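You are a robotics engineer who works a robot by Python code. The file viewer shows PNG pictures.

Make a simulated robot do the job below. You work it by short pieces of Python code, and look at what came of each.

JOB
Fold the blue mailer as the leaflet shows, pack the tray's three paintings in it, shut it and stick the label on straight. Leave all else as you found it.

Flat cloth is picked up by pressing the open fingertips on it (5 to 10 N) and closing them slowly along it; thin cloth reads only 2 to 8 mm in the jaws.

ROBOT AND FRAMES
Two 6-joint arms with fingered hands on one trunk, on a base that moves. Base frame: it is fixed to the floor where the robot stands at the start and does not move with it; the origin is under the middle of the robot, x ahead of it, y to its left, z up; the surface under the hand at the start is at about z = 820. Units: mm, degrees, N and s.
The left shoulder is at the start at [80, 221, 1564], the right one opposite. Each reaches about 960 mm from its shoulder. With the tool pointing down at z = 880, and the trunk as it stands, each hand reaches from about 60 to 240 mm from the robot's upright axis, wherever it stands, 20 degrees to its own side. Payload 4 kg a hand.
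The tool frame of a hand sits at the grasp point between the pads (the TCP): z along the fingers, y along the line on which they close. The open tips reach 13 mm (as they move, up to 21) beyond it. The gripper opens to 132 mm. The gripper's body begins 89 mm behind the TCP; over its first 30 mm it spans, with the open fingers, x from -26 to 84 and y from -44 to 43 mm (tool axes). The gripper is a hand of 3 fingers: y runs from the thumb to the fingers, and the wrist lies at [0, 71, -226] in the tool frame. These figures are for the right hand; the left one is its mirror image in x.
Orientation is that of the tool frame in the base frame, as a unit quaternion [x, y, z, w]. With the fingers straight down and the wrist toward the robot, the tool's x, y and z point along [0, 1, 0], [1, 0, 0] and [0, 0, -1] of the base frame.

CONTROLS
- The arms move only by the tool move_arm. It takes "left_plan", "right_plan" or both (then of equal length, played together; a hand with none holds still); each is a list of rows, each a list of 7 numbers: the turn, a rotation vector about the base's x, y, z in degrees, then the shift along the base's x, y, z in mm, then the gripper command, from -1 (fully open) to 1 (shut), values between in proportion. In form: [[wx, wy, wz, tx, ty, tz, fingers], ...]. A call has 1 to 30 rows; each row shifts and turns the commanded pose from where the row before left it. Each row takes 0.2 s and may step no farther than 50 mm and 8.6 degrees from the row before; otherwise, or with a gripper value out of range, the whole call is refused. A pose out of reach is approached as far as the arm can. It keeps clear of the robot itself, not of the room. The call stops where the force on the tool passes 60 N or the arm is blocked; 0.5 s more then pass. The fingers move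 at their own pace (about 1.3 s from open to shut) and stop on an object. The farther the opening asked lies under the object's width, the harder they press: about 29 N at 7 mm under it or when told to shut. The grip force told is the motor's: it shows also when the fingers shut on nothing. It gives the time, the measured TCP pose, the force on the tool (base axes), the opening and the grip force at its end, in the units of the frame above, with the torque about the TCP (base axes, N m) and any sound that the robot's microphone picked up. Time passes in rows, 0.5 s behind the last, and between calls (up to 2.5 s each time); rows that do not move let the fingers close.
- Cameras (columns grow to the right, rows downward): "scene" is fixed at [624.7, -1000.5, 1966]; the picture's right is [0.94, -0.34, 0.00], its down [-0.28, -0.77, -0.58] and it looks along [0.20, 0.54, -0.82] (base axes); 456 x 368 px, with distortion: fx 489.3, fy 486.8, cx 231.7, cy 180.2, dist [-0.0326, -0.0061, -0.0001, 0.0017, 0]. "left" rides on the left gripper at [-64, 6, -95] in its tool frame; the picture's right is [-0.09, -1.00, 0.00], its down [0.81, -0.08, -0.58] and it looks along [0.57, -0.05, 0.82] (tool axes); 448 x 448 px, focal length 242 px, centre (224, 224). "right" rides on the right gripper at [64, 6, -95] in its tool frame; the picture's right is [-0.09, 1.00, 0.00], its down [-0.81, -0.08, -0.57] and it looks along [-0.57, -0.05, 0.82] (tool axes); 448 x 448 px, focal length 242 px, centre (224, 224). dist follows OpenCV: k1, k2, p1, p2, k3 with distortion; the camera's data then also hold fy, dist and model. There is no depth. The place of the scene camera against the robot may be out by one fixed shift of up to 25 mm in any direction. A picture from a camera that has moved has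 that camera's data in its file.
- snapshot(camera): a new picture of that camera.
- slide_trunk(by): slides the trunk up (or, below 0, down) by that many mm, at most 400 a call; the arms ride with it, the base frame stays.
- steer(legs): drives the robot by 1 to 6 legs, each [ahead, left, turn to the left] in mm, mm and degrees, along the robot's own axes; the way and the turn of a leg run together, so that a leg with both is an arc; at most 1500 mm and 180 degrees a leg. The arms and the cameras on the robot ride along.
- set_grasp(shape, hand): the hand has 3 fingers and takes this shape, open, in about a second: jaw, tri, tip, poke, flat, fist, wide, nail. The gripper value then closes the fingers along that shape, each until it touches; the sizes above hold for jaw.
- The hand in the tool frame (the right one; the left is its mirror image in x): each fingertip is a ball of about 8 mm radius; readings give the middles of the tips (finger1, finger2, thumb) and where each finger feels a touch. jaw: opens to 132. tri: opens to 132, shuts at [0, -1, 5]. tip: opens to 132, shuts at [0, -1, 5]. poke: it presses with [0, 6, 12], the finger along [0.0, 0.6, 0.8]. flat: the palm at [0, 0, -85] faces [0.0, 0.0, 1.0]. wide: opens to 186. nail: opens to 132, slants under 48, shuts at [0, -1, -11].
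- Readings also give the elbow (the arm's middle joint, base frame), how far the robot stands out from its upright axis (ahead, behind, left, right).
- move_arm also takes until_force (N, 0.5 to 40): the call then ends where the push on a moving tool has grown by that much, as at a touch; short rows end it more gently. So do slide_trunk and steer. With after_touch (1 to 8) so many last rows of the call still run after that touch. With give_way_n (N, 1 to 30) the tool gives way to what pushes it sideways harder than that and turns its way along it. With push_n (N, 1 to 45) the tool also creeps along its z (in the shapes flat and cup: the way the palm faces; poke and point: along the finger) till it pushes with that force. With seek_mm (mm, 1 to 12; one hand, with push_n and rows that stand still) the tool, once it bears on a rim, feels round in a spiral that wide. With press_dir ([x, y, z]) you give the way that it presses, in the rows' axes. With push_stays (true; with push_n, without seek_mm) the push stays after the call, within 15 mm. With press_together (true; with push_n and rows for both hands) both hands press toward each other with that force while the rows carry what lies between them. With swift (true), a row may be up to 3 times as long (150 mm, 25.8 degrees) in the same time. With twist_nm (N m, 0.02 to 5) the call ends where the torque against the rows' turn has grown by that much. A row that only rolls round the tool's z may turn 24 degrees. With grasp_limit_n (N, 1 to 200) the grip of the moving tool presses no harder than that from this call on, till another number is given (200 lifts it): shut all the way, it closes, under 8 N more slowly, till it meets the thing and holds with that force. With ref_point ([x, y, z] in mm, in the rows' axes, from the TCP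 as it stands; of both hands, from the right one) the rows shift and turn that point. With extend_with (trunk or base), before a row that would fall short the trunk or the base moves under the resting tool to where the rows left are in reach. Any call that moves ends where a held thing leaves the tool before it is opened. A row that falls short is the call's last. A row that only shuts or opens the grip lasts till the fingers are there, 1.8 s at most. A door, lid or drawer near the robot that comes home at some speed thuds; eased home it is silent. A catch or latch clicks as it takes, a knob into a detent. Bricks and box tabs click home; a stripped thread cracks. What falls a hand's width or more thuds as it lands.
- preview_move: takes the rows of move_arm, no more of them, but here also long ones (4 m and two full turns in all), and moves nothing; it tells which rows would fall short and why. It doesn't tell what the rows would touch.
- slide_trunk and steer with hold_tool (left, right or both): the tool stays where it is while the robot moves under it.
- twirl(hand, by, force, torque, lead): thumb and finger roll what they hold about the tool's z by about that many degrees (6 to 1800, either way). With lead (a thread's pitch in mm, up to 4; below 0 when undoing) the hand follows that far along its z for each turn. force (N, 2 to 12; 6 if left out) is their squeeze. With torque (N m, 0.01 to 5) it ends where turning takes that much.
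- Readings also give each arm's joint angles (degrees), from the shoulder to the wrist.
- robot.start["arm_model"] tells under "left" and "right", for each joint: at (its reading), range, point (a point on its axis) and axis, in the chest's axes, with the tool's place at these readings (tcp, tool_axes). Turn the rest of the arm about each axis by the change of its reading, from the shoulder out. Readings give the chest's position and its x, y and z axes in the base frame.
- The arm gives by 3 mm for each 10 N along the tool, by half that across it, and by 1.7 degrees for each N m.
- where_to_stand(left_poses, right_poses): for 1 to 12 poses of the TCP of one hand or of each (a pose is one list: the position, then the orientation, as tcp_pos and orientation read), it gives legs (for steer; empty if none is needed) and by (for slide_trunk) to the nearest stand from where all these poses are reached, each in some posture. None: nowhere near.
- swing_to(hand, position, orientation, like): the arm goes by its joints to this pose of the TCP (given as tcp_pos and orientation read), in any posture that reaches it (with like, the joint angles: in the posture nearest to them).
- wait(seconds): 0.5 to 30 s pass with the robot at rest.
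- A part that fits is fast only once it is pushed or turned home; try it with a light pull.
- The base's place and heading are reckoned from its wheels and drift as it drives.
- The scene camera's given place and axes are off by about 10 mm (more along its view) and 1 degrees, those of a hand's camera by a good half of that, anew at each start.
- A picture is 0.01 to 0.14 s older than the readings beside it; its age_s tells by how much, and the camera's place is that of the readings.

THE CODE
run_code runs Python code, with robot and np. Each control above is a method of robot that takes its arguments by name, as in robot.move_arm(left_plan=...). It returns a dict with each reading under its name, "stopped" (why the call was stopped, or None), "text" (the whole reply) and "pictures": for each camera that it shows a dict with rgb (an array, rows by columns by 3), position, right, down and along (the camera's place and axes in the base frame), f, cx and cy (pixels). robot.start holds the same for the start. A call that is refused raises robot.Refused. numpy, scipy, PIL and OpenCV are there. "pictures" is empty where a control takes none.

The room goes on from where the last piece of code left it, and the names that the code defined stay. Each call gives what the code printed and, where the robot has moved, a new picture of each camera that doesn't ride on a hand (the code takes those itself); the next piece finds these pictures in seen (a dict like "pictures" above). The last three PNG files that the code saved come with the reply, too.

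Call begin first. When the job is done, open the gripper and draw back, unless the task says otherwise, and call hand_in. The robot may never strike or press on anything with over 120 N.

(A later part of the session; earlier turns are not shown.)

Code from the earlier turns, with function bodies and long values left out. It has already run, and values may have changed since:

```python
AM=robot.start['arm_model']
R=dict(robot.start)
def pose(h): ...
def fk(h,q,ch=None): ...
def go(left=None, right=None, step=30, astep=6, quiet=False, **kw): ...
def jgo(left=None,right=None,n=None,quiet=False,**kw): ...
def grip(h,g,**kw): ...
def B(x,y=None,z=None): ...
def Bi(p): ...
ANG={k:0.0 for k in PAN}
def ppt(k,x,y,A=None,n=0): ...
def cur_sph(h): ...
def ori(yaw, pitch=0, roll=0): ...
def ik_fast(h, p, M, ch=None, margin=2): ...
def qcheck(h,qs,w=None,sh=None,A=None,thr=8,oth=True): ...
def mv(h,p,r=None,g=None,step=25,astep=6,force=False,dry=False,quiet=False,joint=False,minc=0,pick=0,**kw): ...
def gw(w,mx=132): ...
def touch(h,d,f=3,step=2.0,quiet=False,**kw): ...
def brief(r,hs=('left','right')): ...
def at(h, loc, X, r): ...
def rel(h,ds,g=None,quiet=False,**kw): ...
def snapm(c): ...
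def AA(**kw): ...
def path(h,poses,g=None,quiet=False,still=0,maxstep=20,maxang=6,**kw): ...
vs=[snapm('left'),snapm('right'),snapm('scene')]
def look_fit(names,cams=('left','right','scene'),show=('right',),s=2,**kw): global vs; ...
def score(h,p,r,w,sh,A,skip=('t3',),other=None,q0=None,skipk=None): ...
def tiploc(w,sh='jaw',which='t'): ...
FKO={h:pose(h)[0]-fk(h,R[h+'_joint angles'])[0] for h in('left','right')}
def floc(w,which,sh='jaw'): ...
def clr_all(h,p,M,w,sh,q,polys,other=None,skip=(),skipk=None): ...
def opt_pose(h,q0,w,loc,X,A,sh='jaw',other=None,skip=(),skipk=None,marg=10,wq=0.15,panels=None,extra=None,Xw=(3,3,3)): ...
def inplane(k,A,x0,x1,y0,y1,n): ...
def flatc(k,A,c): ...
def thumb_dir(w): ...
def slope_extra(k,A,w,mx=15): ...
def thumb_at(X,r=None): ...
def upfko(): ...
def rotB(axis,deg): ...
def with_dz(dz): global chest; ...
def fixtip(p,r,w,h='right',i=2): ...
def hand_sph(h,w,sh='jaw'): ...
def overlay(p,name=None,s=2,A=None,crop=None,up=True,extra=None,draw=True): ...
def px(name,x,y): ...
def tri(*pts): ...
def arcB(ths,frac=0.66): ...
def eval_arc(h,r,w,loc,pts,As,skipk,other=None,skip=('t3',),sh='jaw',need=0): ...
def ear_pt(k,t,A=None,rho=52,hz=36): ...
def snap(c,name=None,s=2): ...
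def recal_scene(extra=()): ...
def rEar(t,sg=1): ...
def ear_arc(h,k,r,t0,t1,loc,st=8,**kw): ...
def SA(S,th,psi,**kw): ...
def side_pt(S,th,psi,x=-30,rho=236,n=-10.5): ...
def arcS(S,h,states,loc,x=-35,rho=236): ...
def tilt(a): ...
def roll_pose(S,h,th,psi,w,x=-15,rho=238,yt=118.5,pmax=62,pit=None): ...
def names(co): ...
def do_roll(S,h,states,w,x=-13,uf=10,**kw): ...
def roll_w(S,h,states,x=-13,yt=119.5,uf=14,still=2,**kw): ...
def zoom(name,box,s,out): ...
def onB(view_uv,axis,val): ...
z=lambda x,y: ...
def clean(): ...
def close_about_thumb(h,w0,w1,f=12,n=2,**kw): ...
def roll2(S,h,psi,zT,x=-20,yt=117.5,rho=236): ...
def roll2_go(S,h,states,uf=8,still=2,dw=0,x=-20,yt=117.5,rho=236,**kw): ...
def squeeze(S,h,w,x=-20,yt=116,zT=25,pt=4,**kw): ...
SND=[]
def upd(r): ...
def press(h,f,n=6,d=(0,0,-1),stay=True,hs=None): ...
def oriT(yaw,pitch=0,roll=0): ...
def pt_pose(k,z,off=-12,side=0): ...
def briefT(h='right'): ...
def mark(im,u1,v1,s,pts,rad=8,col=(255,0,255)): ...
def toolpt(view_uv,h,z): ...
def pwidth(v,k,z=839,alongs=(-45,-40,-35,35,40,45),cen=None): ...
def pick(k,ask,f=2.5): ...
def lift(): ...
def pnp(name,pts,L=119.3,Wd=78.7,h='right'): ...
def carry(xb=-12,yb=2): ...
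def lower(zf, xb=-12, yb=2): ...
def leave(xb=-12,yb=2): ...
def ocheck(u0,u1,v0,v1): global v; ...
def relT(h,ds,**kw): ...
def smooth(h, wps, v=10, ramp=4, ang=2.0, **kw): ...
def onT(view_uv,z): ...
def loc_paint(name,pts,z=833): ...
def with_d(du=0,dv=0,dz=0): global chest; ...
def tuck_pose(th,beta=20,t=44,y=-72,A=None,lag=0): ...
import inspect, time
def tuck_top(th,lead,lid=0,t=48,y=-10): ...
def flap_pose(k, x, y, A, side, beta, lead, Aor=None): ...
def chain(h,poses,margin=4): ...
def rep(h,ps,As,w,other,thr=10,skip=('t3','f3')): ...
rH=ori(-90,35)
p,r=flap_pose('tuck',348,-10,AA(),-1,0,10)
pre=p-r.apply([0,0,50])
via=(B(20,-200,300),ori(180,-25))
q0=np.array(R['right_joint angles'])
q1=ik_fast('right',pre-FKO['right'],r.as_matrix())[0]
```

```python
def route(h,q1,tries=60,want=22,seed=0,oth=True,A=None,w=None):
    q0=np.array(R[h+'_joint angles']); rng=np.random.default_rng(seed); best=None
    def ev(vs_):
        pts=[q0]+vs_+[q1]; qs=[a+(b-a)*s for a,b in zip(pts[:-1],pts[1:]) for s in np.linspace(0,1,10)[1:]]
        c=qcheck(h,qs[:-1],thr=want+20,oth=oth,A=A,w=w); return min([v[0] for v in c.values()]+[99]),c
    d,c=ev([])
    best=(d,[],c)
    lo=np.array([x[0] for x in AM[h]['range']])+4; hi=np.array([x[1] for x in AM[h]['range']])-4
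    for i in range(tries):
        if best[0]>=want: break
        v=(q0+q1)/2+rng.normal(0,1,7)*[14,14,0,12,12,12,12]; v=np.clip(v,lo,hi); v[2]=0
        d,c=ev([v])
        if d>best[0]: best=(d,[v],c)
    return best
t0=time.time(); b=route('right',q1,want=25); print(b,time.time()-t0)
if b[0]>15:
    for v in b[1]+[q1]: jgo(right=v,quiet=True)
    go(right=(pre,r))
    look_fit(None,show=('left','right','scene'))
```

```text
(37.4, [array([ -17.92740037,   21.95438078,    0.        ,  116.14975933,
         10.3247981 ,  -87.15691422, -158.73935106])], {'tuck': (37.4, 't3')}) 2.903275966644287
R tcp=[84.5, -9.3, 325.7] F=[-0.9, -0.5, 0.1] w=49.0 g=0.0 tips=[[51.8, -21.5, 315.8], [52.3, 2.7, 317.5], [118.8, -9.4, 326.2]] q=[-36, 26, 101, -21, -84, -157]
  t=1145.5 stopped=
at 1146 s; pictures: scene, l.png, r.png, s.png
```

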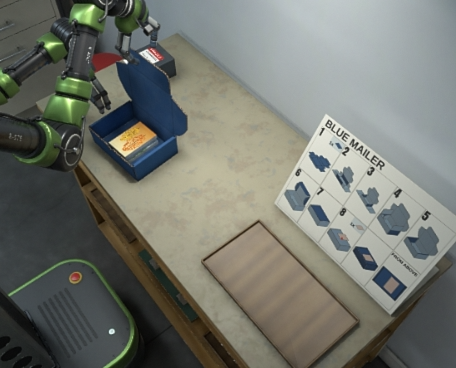

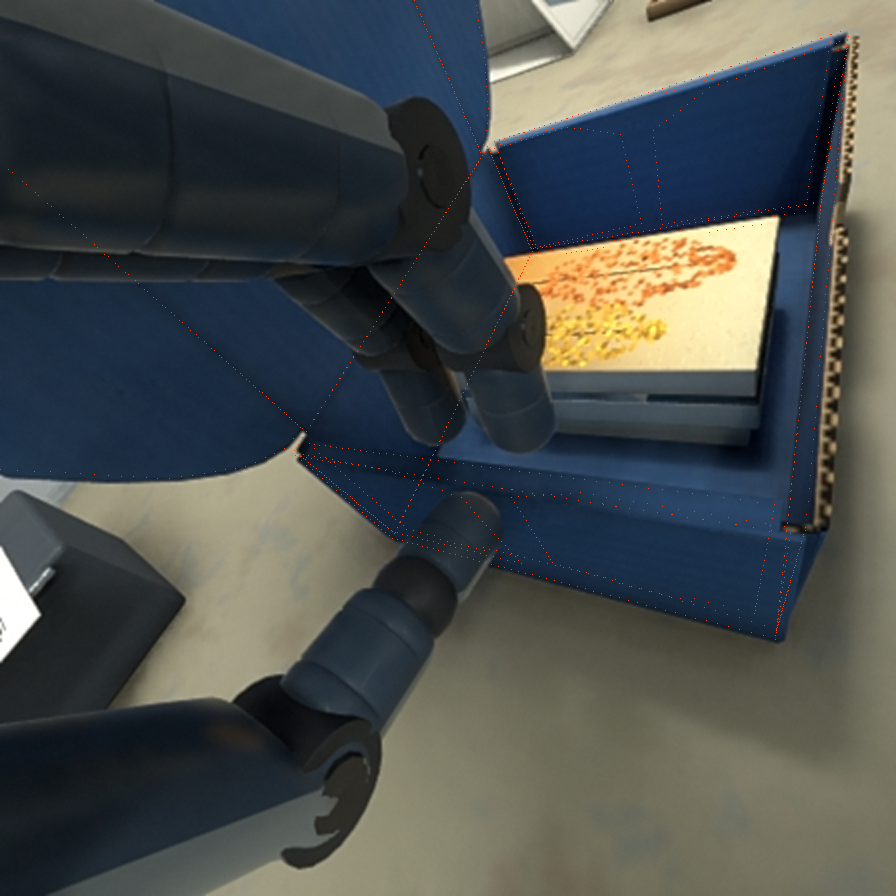

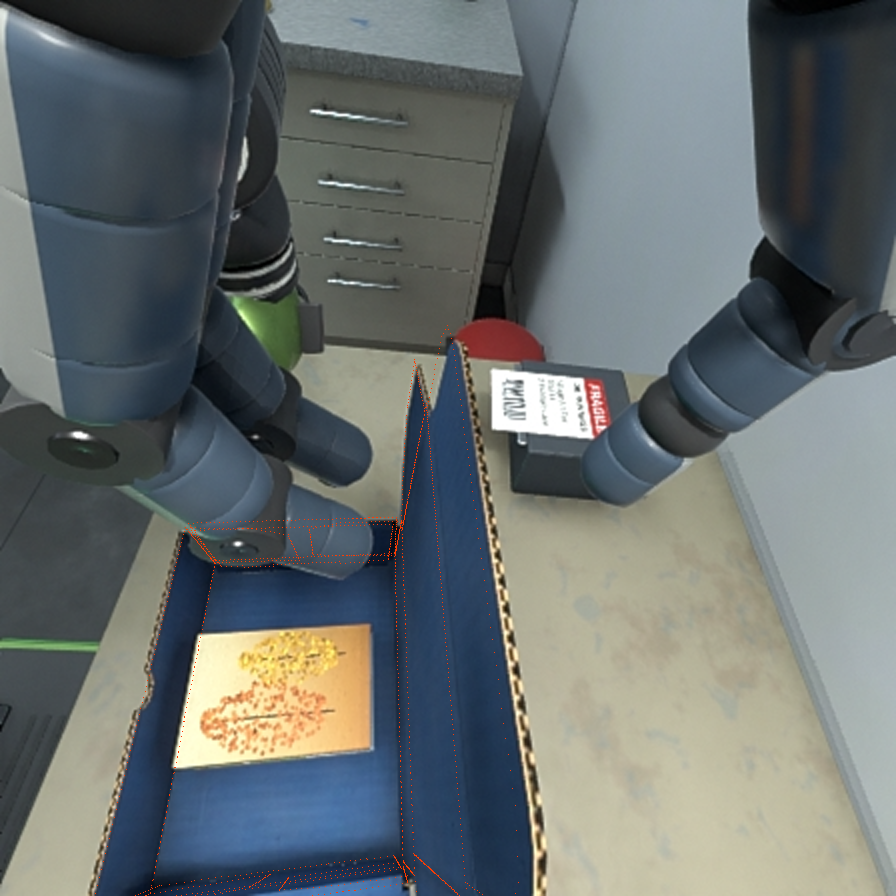

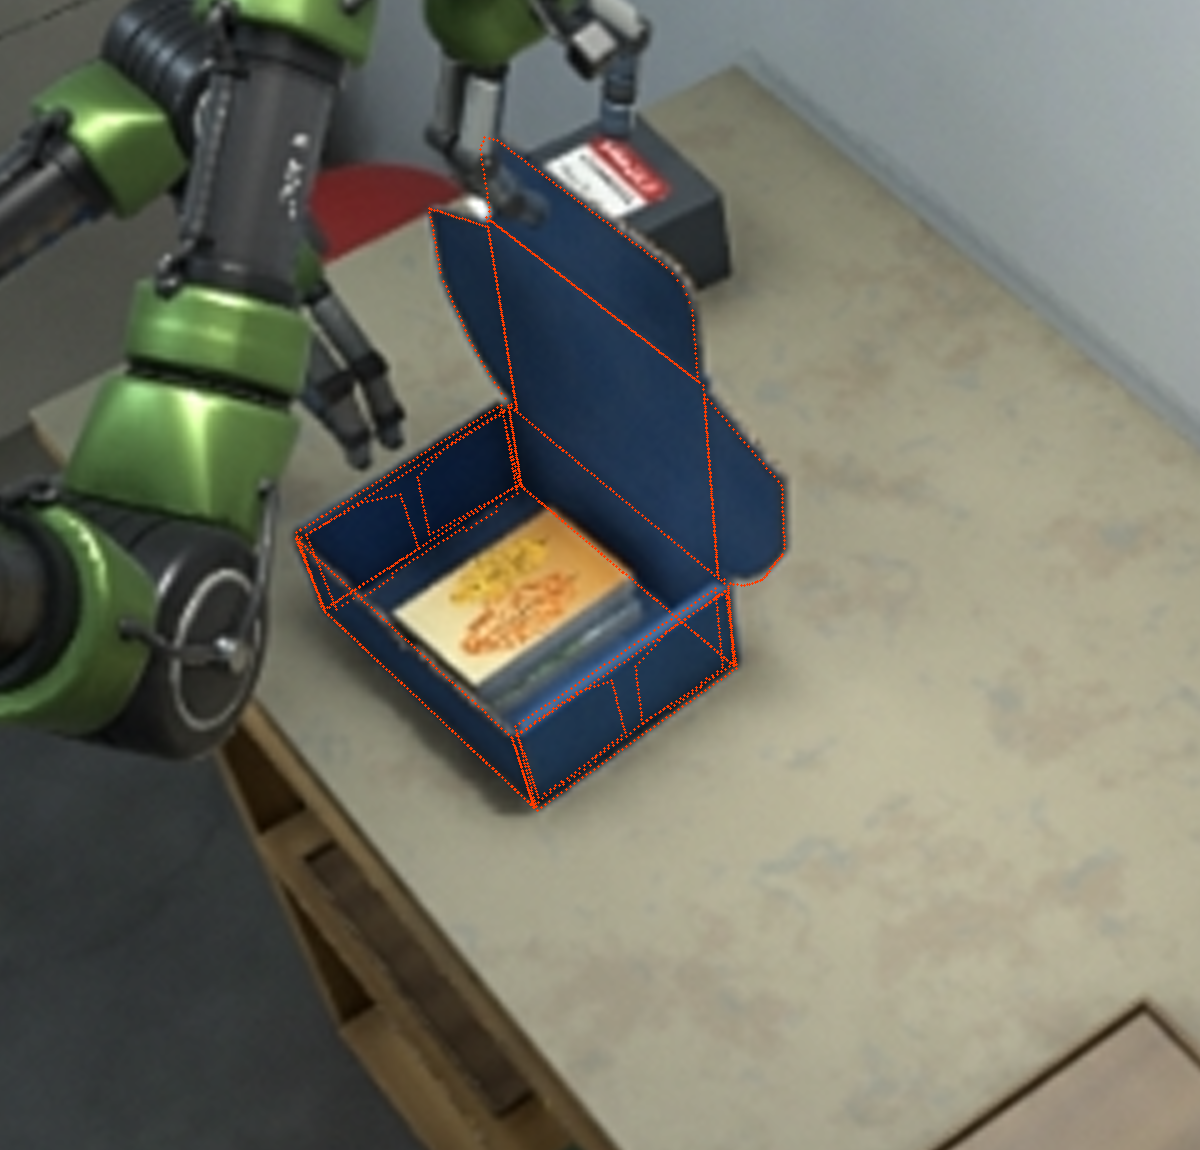

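```python
touch('left',[0,0.3,-26],3,1.5)
press('left',15,6)
```

```text
L tcp=[-14.3, 117.7, 79.5] F=[-0.1, 0.2, 0.7] w=10.1 g=0.0 tips=[[-25.9, 104.5, 83.6], [-2.3, 104.5, 82.8], [-14.3, 127.1, 67.6]] q=[7, 0, 96, -5, -96, -91] touch=[[-26.0, 102.6, 75.1], [-3.3, 102.4, 75.3], None]
  t=1149.8 stopped=stopped in row 18 (left hand): the force on the tool changed by as much as was asked; the  
SOUND: heard: click, click
L tcp=[-14.5, 117.7, 78.5] F=[-1.2, 1.6, 12.1] w=9.9 g=0.0 tips=[[-27.0, 102.8, 82.9], [-2.6, 103.7, 82.5], [-14.4, 127.0, 66.6]] q=[7, 0, 95, -4, -95, -91] touch=[[-26.2, 102.2, 75.8], [-4.3, 102.5, 75.5], None]
  t=1151.6 stopped= {'left_still pressing with': 15, 'heard': 'click, click'}
at 1152 s; pictures: scene
```

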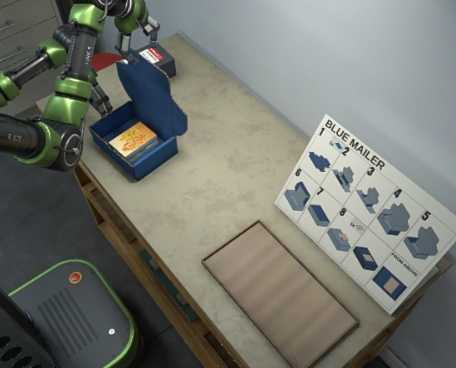

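```python
print(SND)
look_fit(None,show=('left','right'))
from PIL import Image
Image.fromarray(vs[0]['rgb']).resize((1120,1120),Image.BICUBIC).save('l2.png')
```

```text
[(1151.6, 'heard: click, click')]
at 1152 s; pictures: l.png, r.png, l2.png
```

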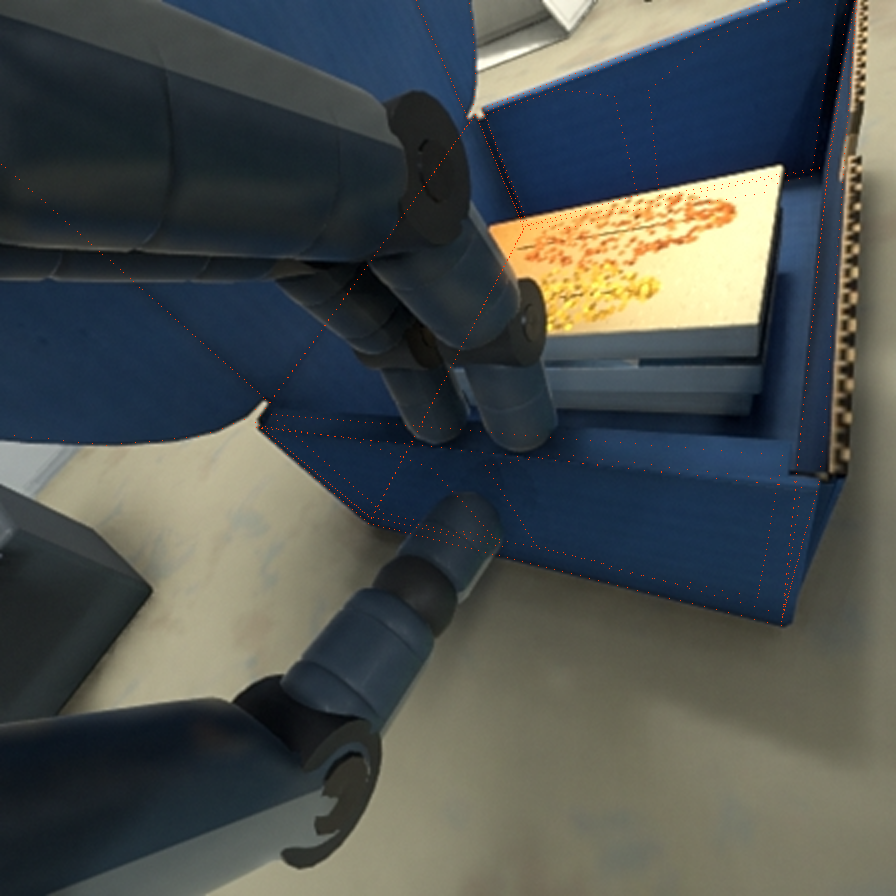

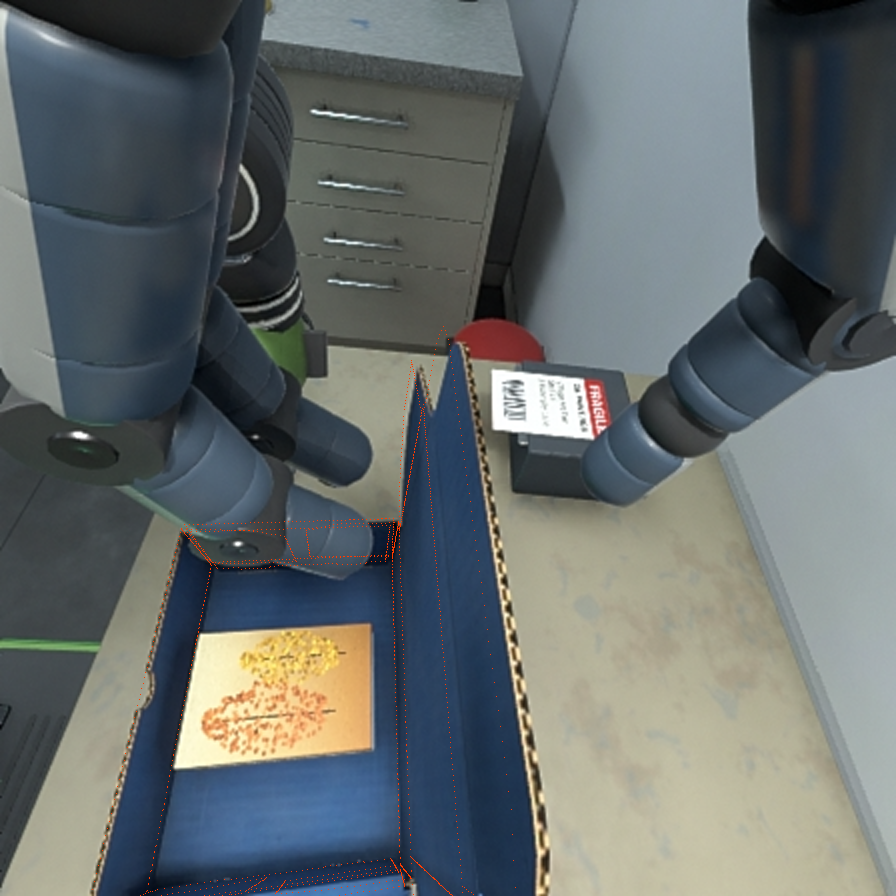

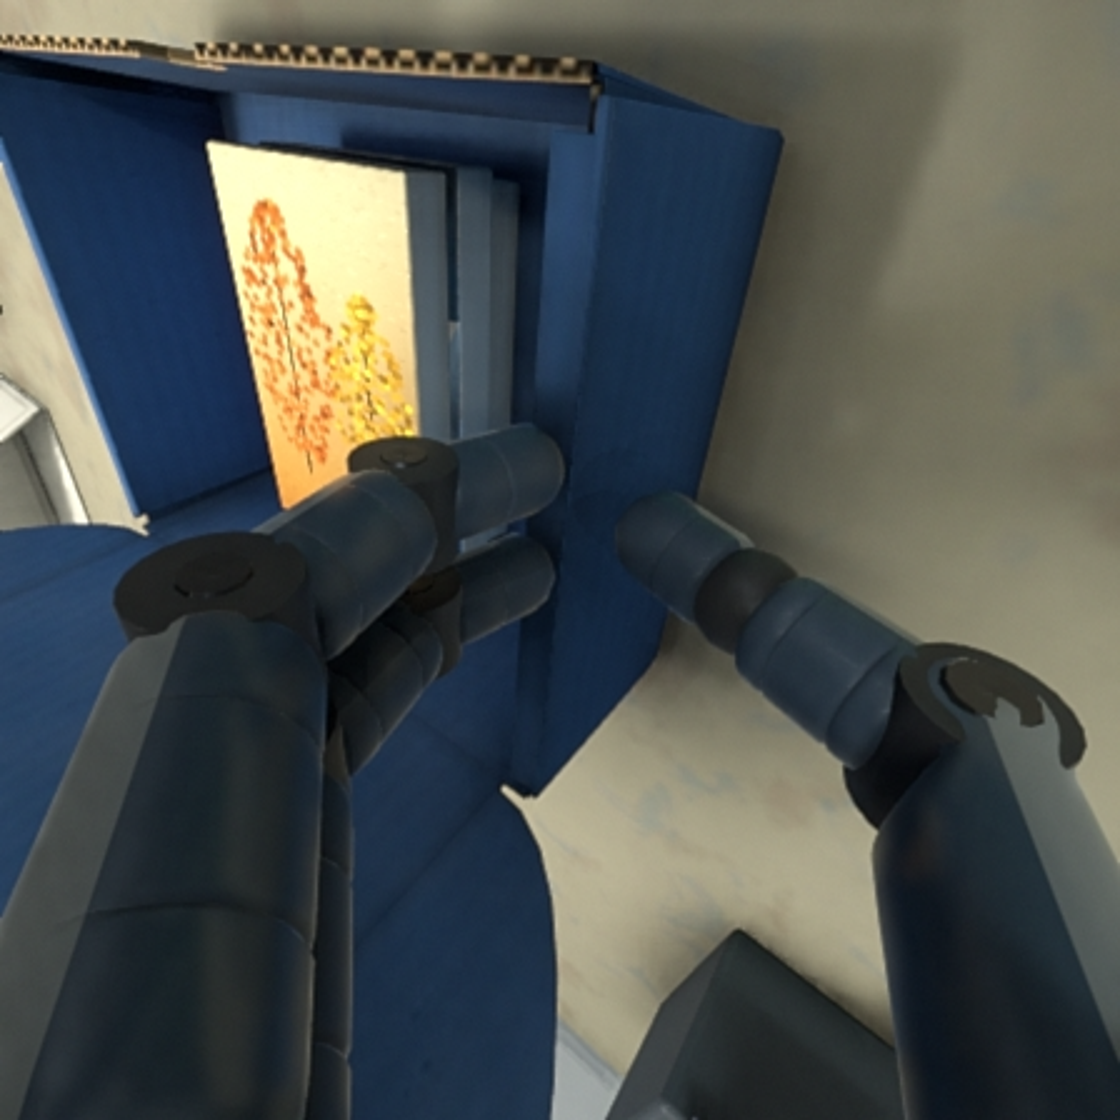

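```python
ANG['back']=86.2
p,r=flap_pose('tuck',348,-10,AA(),-1,0,10)
go(right=(p,r),step=12)
grip('right',gw(14)); rr=grip('right',1); brief(rr)
look_fit(None,show=('right',))
```

```text
R tcp=[94.2, -11.4, 276.5] F=[-0.8, 0.2, 0.0] w=49.0 g=0.0 tips=[[61.3, -23.6, 267.0], [61.8, 0.6, 268.8], [128.5, -11.5, 276.5]] q=[-35, 25, 95, -21, -78, -155]
  t=1153.2 stopped= {'left_still pressing with': 15}
L tcp=[-14.3, 117.6, 78.9] F=[-1.8, -0.2, 15.5] w=9.6 g=0.1 tips=[[-26.5, 104.2, 82.4], [-2.3, 104.0, 82.7], [-14.2, 126.9, 67.0]] q=[7, 0, 95, -4, -95, -91] touch=[[-26.7, 102.6, 75.5], [-2.9, 103.5, 75.8], None]
R tcp=[95.5, -11.0, 275.2] F=[-0.6, 0.5, 0.2] w=0.4 g=29.1 tips=[[89.2, -22.8, 268.9], [89.0, 0.8, 269.6], [103.3, -11.7, 273.0]] q=[-35, 25, 95, -20, -78, -155] touch=[[94.8, -22.9, 269.5], [93.9, -0.2, 269.9], [97.7, -10.7, 272.6]]
  t=1156.8 stopped= {'left_still pressing with': 15}
at 1157 s; pictures: scene, r.png
```

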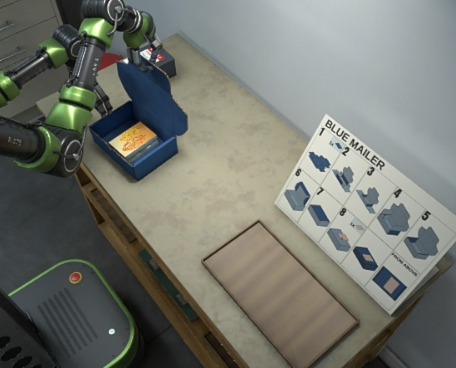

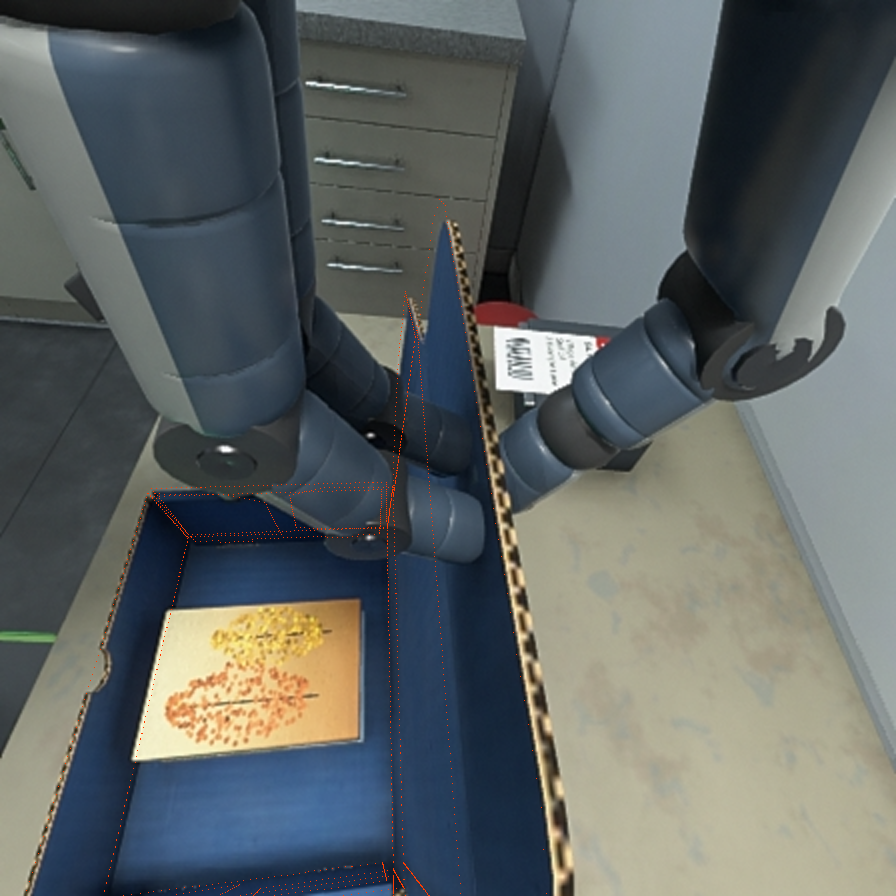

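```python
def tk(th,lead,lid=0): return flap_pose('tuck',347,-11,AA(tuck=th,lid=lid),-1,0,lead)
for th,ld in ((10,15),(20,16),(32,15),(45,12)):
    rr=path('right',[tk(th,ld)],maxstep=3,maxang=3,still=2)
    if rr['stopped'] or np.linalg.norm(rr['right_force'])>15: break
ANG['tuck']=th
look_fit(None,show=('right','scene'))
```

```text
R tcp=[83.1, -10.6, 277.6] F=[-1.0, 1.4, 0.5] w=0.2 g=29.0 tips=[[78.6, -22.4, 269.9], [78.2, 1.2, 270.5], [91.6, -11.0, 278.1]] q=[-38, 15, 104, -31, -65, -149] touch=[[83.8, -22.2, 271.8], [83.5, 0.2, 271.1], [86.2, -10.8, 276.9]]
  t=1158.5 stopped= {'left_still pressing with': 15}
R tcp=[76.7, -11.6, 273.9] F=[-1.6, 0.3, 2.7] w=0.4 g=28.9 tips=[[73.8, -23.3, 267.0], [73.6, 0.6, 267.1], [86.7, -11.8, 275.2]] q=[-41, 9, 106, -42, -55, -140] touch=[[78.4, -21.9, 266.9], [78.9, 0.6, 267.2], [80.6, -11.7, 273.9]]
  t=1159.8 stopped= {'left_still pressing with': 15}
R tcp=[65.2, -11.2, 271.2] F=[-1.5, -1.5, 6.0] w=0.8 g=29.4 tips=[[63.7, -23.0, 263.9], [63.5, 0.9, 263.9], [74.7, -11.4, 274.4]] q=[-45, 2, 106, -60, -46, -125] touch=[[69.9, -22.8, 265.2], [68.5, -0.3, 265.9], [69.2, -11.6, 272.2]]
  t=1161.6 stopped= {'left_still pressing with': 15}
R tcp=[54.6, -10.4, 261.8] F=[-1.3, -1.7, 7.0] w=0.5 g=29.0 tips=[[54.5, -22.2, 254.3], [54.1, 1.7, 254.3], [62.2, -10.3, 265.9]] q=[-47, -2, 103, -82, -41, -104] touch=[[57.8, -22.7, 258.0], [59.1, 0.7, 257.1], [58.8, -10.6, 263.1]]
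  t=1163.4 stopped= {'left_still pressing with': 15}
at 1163 s; pictures: scene, r.png, s.png
```

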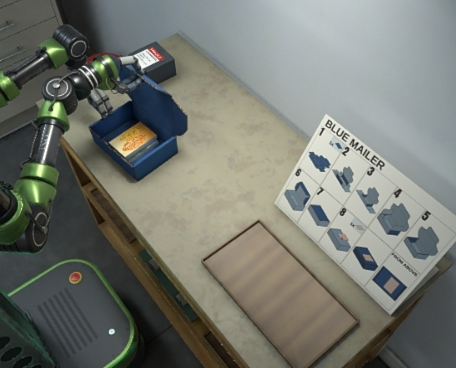

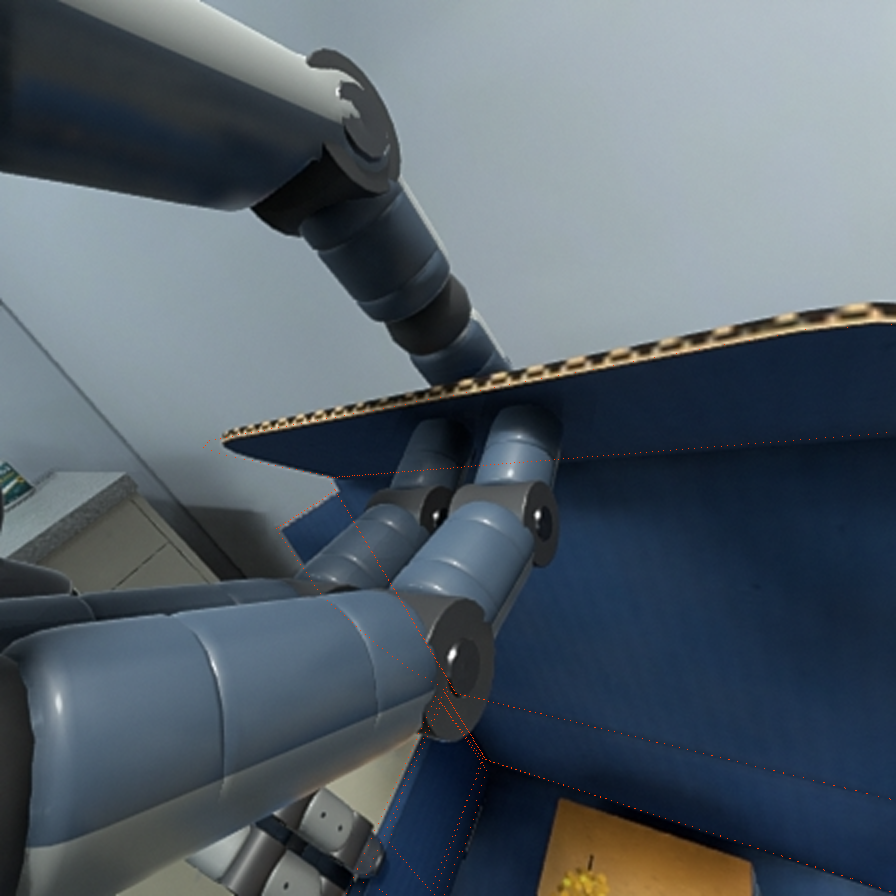

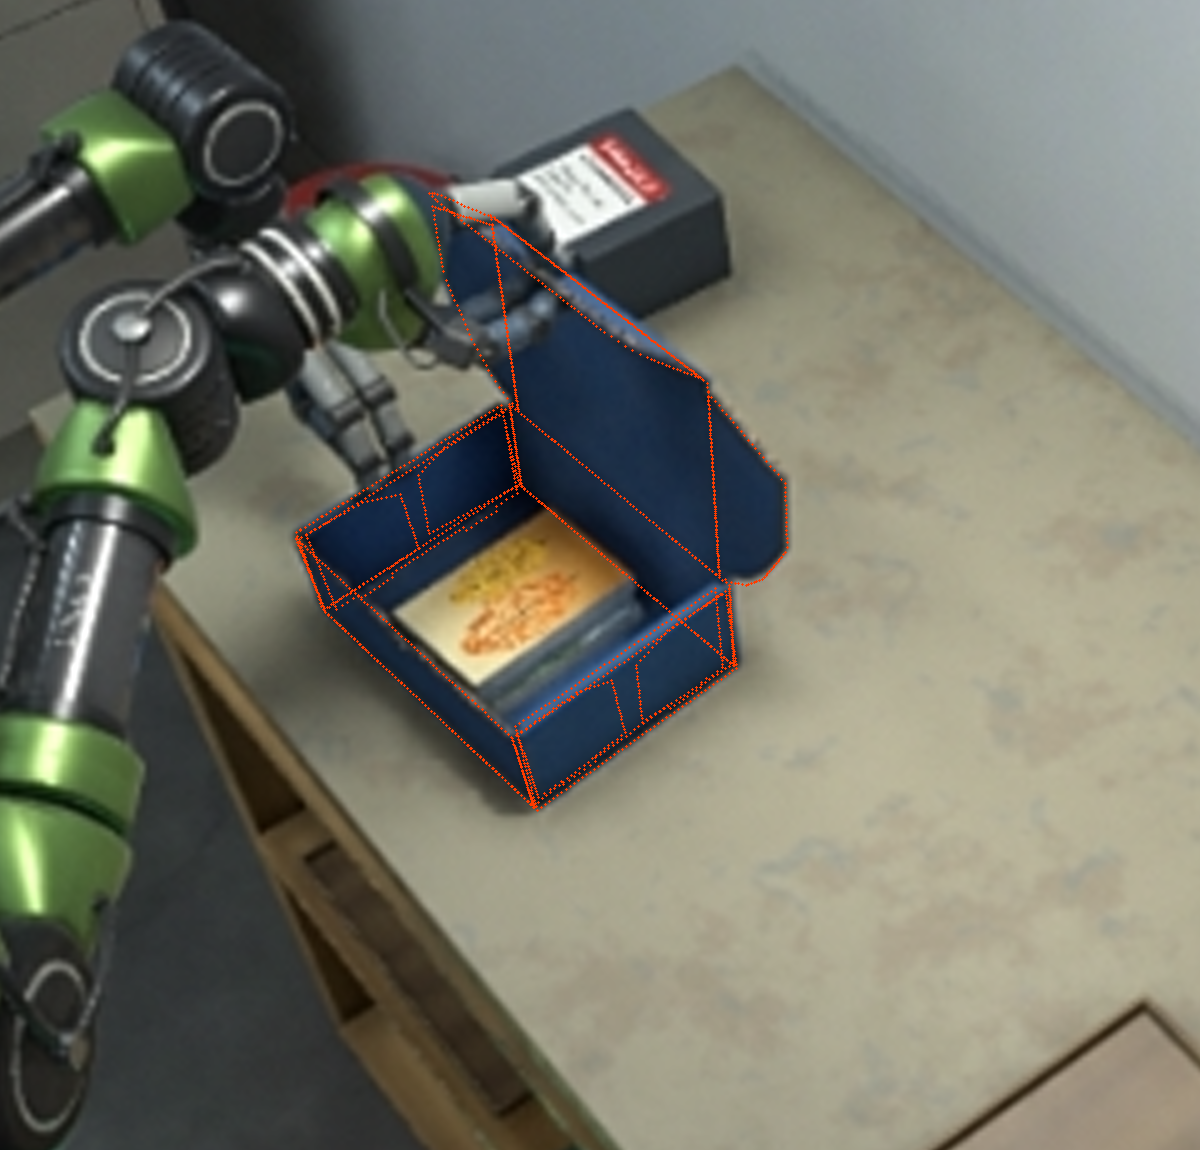

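```python
st=((58,11),(71,10),(84,8),(96,6))
print(rep('right',[tk(*s) for s in st],[AA(tuck=s[0]) for s in st],2,cur_sph('left')))
for th,ld in st:
    rr=path('right',[tk(th,ld)],maxstep=3,maxang=3,still=1)
    if rr['stopped'] or np.linalg.norm(rr['right_force'])>15: break
ANG['tuck']=th
look_fit(None,show=('left','right','scene'))
```

```text
([-49, -3, 96, 71, 44, 103], [-47, 7, 54, 26, 85, 145], {'tuck': (-4.0, 't3')})
R tcp=[50.8, -11.2, 254.3] F=[-1.2, 1.4, 3.5] w=0.4 g=28.9 tips=[[52.2, -23.0, 247.0], [51.9, 0.9, 246.8], [56.2, -11.3, 259.8]] q=[-49, -3, 96, -110, -44, -78] touch=[[54.2, -23.5, 251.8], [55.9, -0.4, 250.9], [54.2, -12.1, 255.7]]
  t=1165.0 stopped= {'left_still pressing with': 15}
R tcp=[43.2, -10.7, 240.3] F=[-0.8, 1.3, 3.3] w=0.5 g=29.4 tips=[[46.1, -22.5, 233.4], [46.4, 2.2, 232.8], [47.4, -10.8, 246.7]] q=[-50, -3, 85, -131, -54, -57] touch=[[47.6, -22.3, 237.7], [47.9, 0.8, 238.0], [46.1, -10.8, 242.5]]
  t=1166.7 stopped= {'left_still pressing with': 15}
R tcp=[42.4, -9.3, 231.0] F=[-1.9, 1.6, 2.7] w=0.0 g=29.0 tips=[[46.5, -21.1, 224.7], [47.0, 3.6, 224.3], [45.2, -9.5, 238.1]] q=[-49, 1, 71, -145, -69, -44] touch=[[47.3, -20.2, 229.3], [48.2, 2.6, 230.7], [44.3, -9.5, 234.0]]
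  t=1168.1 stopped= {'left_still pressing with': 15}
R tcp=[39.7, -9.9, 222.0] F=[-1.0, 4.1, 1.1] w=0.0 g=28.8 tips=[[44.8, -21.7, 216.6], [45.4, 3.0, 216.1], [41.2, -10.0, 229.5]] q=[-47, 7, 55, -154, -85, -36] touch=[[44.3, -22.8, 221.2], [45.9, 2.1, 221.3], [41.9, -9.4, 224.1]]
  t=1169.6 stopped= {'left_still pressing with': 15}
at 1170 s; pictures: scene, l.png, r.png, s.png
```

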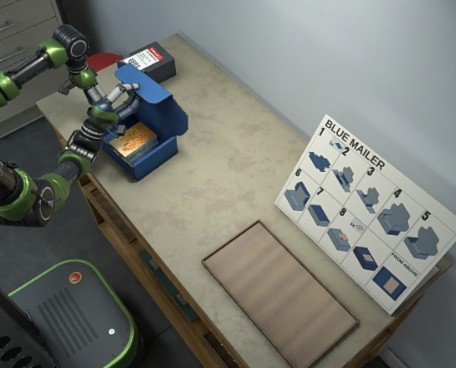

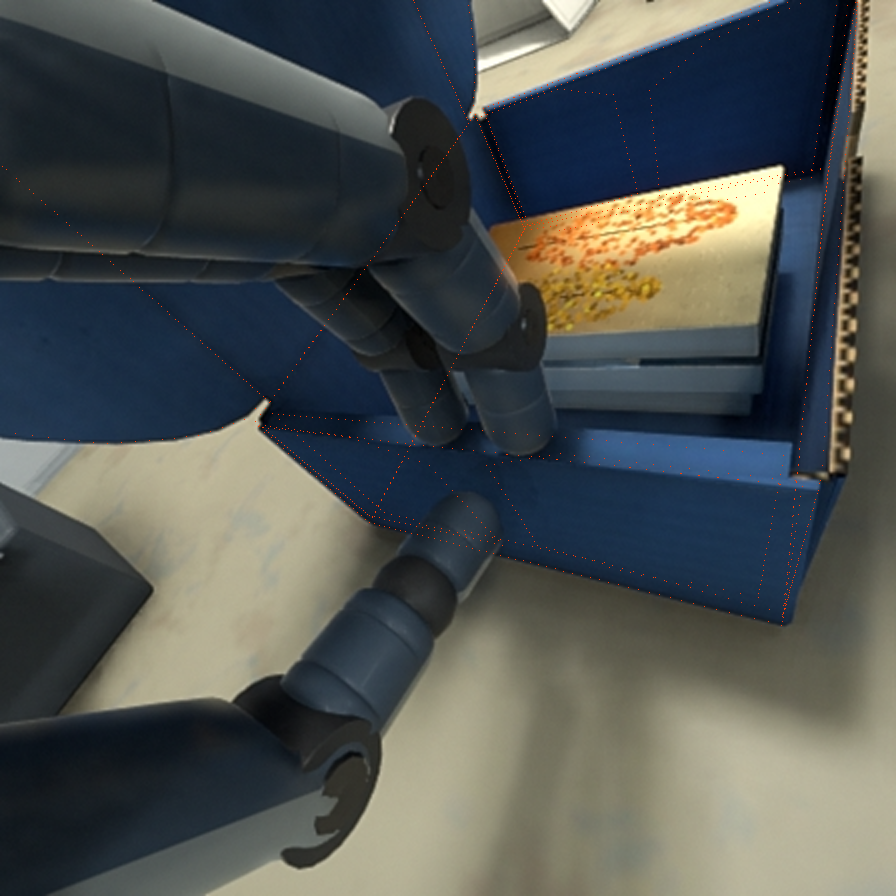

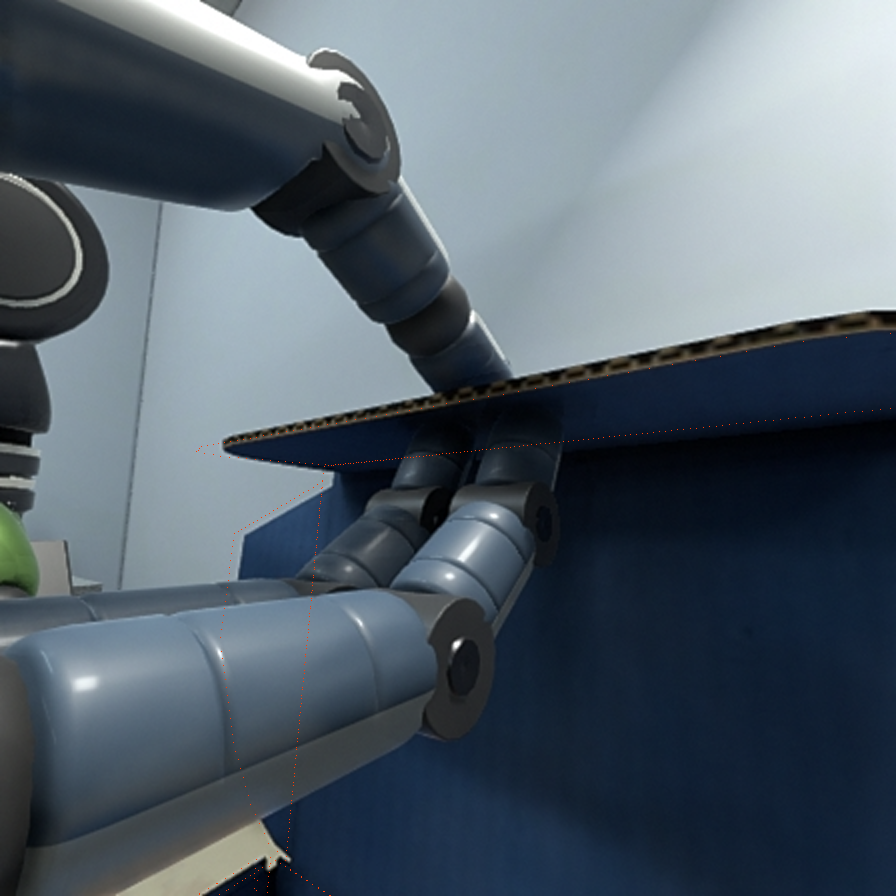

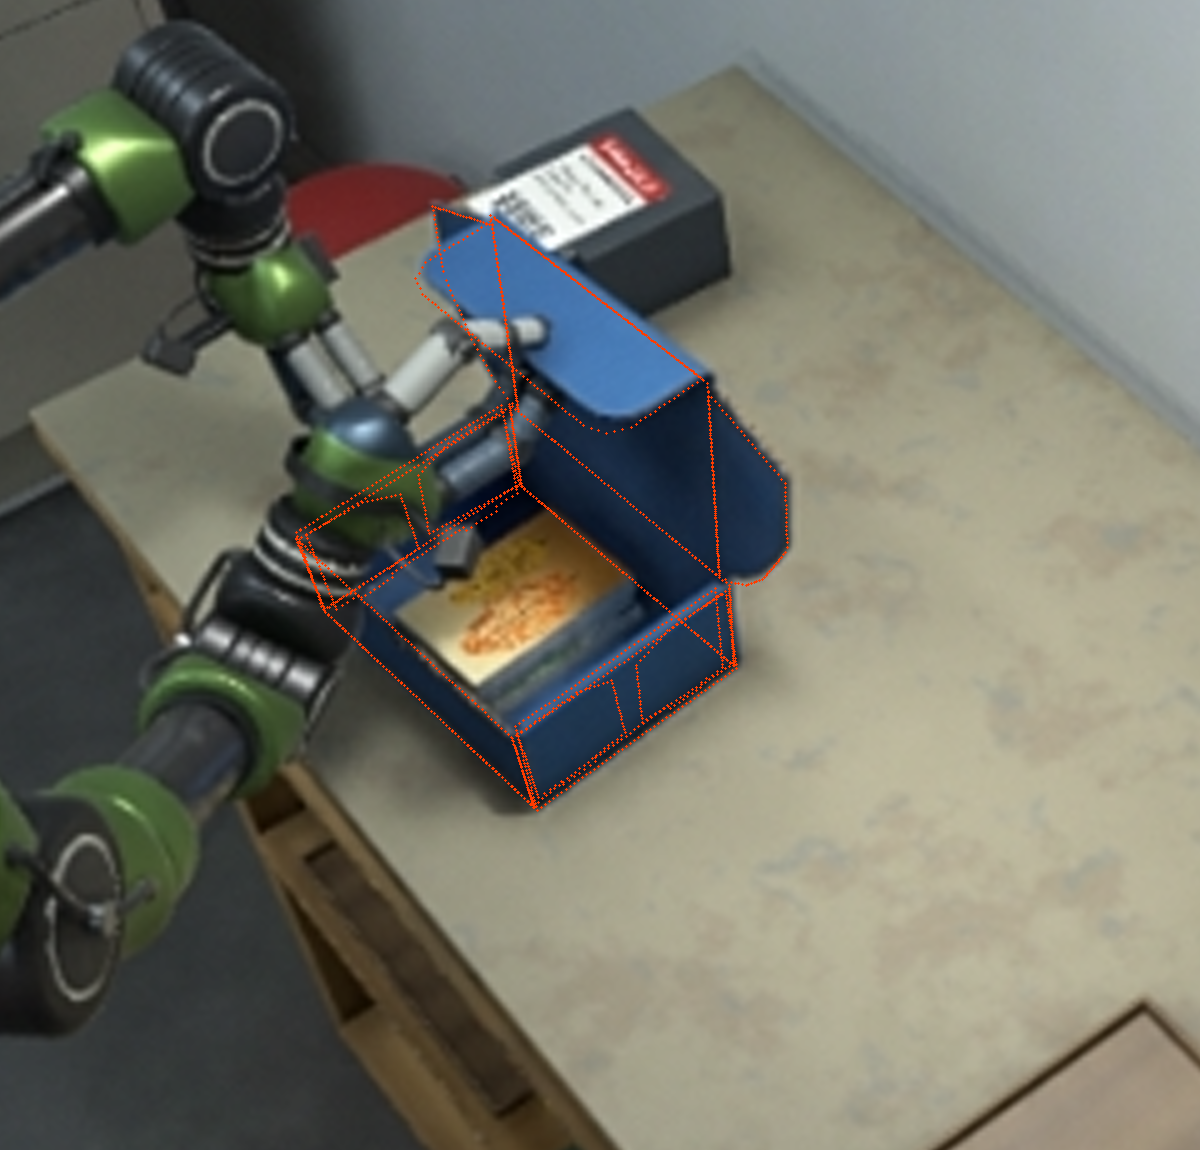

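```python
p0_,r0_=pose('right'); print('tuck now ~', np.degrees(np.arctan2(*(lambda d:(-d[0],d[2]))(Bi(p0_+r0_.apply([0,-0.5,4.5]))-ppt('tuck',300,-11))))+3.8)
rr=rel('right',[[0.3,0.5,-1.5],[0.3,0.5,-1.5],[0,0,0],[0,0,0]])
p0_,r0_=pose('right'); print('tuck now ~', np.degrees(np.arctan2(*(lambda d:(-d[0],d[2]))(Bi(p0_+r0_.apply([0,-0.5,4.5]))-ppt('tuck',300,-11))))+3.8)
rr=path('right',[tk(84,3),tk(74,1),tk(66,0)],maxstep=4,maxang=4,still=1)
grip('right',gw(50))
p0_,r0_=pose('right'); go(right=(p0_-r0_.apply([0,0,55]),r0_),step=12)
ANG['tuck']=62
look_fit(['tuck','lid'],show=('right','scene'))
```

```text
tuck now ~ 95.44753560398262
R tcp=[40.1, -11.1, 220.4] F=[-1.3, 2.4, 2.3] w=0.0 g=28.3 tips=[[45.3, -22.9, 215.0], [45.8, 1.8, 214.6], [41.7, -11.2, 227.9]] q=[-48, 7, 54, -154, -86, -35] touch=[[45.2, -23.5, 221.0], [45.1, 0.4, 220.2], [42.2, -11.2, 223.0]]
  t=1170.5 stopped= {'left_still pressing with': 15}
tuck now ~ 97.3916463596644
R tcp=[47.2, -10.4, 245.8] F=[-1.1, 2.6, -0.3] w=0.5 g=29.0 tips=[[48.8, -23.1, 237.7], [48.4, 2.5, 237.7], [53.1, -10.4, 250.3]] q=[-49, -4, 97, -104, -43, -82] touch=[[50.3, -22.6, 241.9], [50.6, 0.5, 242.1], [50.9, -10.6, 246.3]]
  t=1173.3 stopped= {'left_still pressing with': 15}
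R tcp=[-2.2, -12.4, 271.7] F=[-0.1, 1.5, 0.0] w=50.0 g=0.0 tips=[[-12.6, -23.8, 240.4], [-13.4, -0.3, 240.3], [17.4, -12.4, 300.3]] q=[-55, -9, 106, -100, -48, -89]
  t=1177.4 stopped= {'left_still pressing with': 15}
fit {'tuck': 69.7, 'lid': -2.8} n [108, 47, 241] rms 0.78
at 1177 s; pictures: scene, r.png, s.png
```

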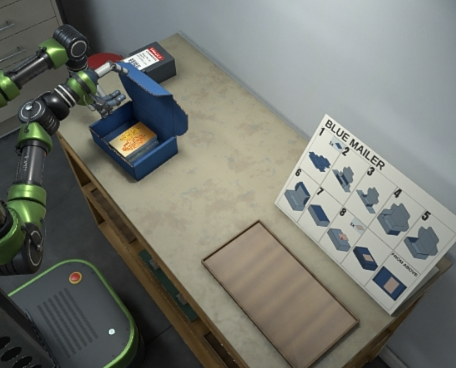

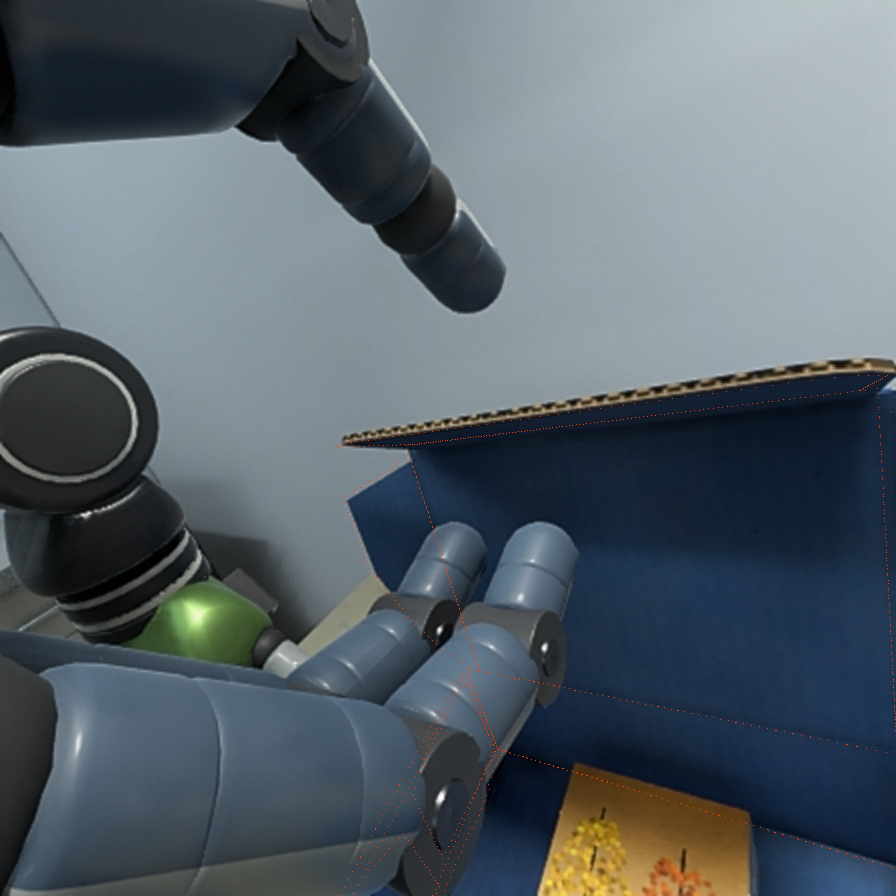

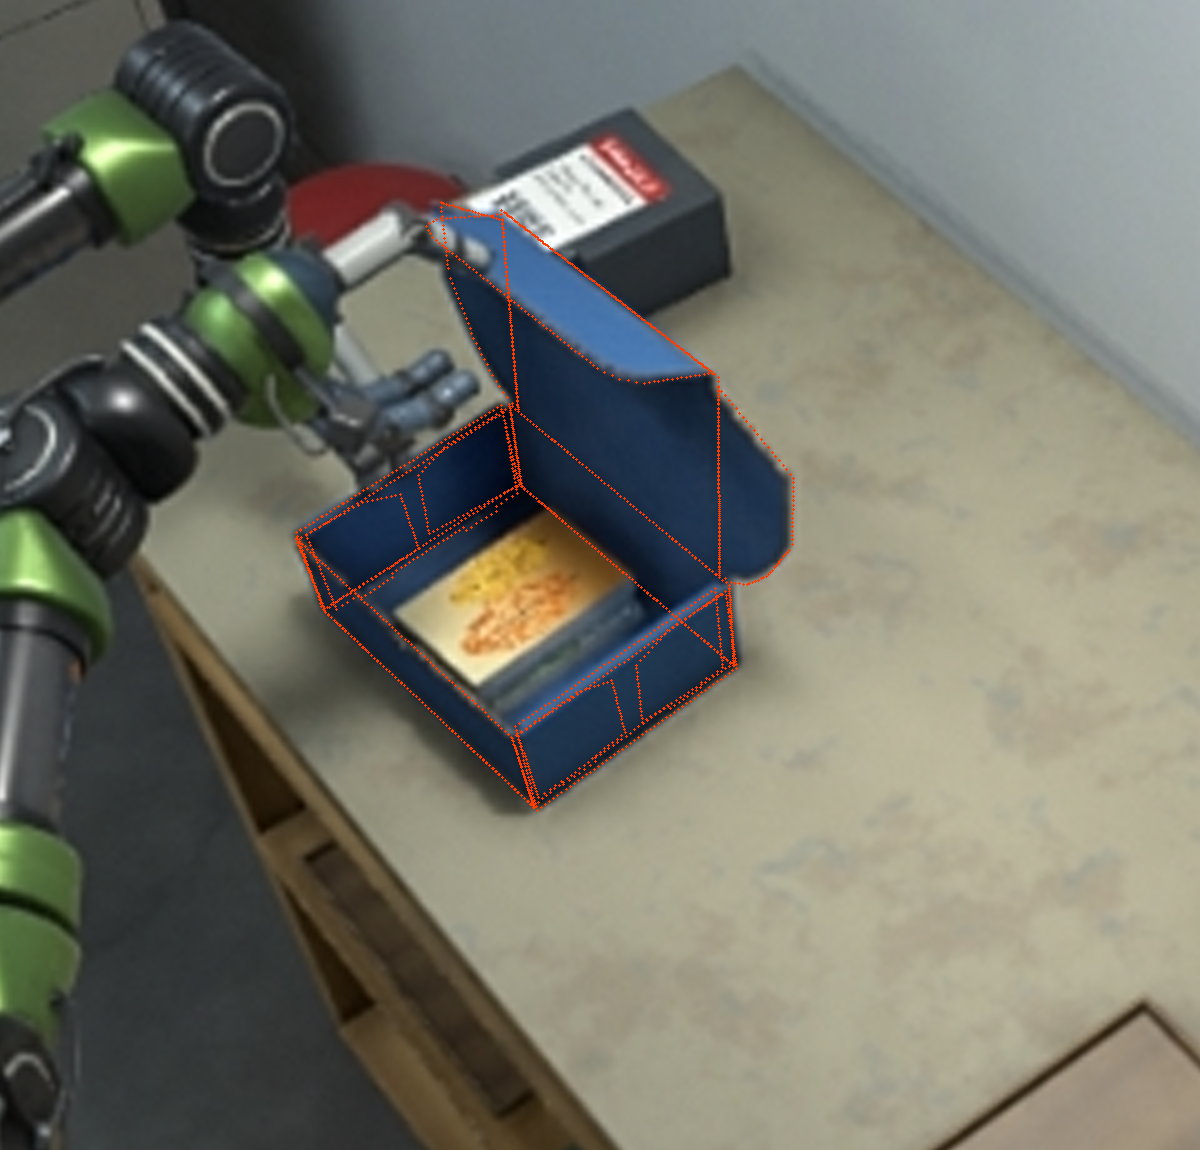

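```python
ANG['tuck']=68
ths=np.linspace(0,118,14); oth=cur_sph('left')
for beta in (25,32,40,50):
    for l0,l1 in ((8,-8),(14,-12),(20,-15)):
        As=[AA(wingR=t) for t in ths]
        ps=[flap_pose('wingR',238,-97-46,A,-1,beta,l0+(l1-l0)*max(0,A['wingR']-50)/68) for A in As]
        print(beta,l0,l1,rep('right',ps,As,2.4,oth))
```

```text
25 8 -8 None
25 14 -12 None
25 20 -15 ([2, 6, 83, 53, -43, -164], [-48, 9, 81, -67, -99, -19], {'wingR': (-4.2, 't3')})
32 8 -8 None
32 14 -12 ([1, 10, 82, 48, -50, -166], [-47, 13, 81, -63, -104, -25], {'wingR': (-3.8, 't3')})
32 20 -15 ([0, 7, 86, 41, -46, -158], [-47, 11, 83, -63, -102, -27], {'wingR': (-4.1, 't3')})
40 8 -8 None
40 14 -12 ([-1, 11, 86, 36, -53, -161], [-45, 15, 82, -58, -107, -32], {'wingR': (-3.8, 't3')})
40 20 -15 ([-2, 8, 89, 30, -50, -152], [-45, 13, 84, -58, -104, -35], {'wingR': (-4.5, 'f3')})
50 8 -8 None
50 14 -12 ([-5, 12, 88, 24, -58, -156], [-42, 18, 81, -53, -111, -41], {'wingR': (-3.9, 'f3'), 'tuck': (7.9, 'f1')})
50 20 -15 ([-6, 10, 91, 17, -56, -148], [-42, 16, 83, -53, -109, -43], {'wingR': (-5.0, 'f3'), 'tuck': (9.8, 'f1')})
at 1177 s; pictures: none, as the robot has not moved
```

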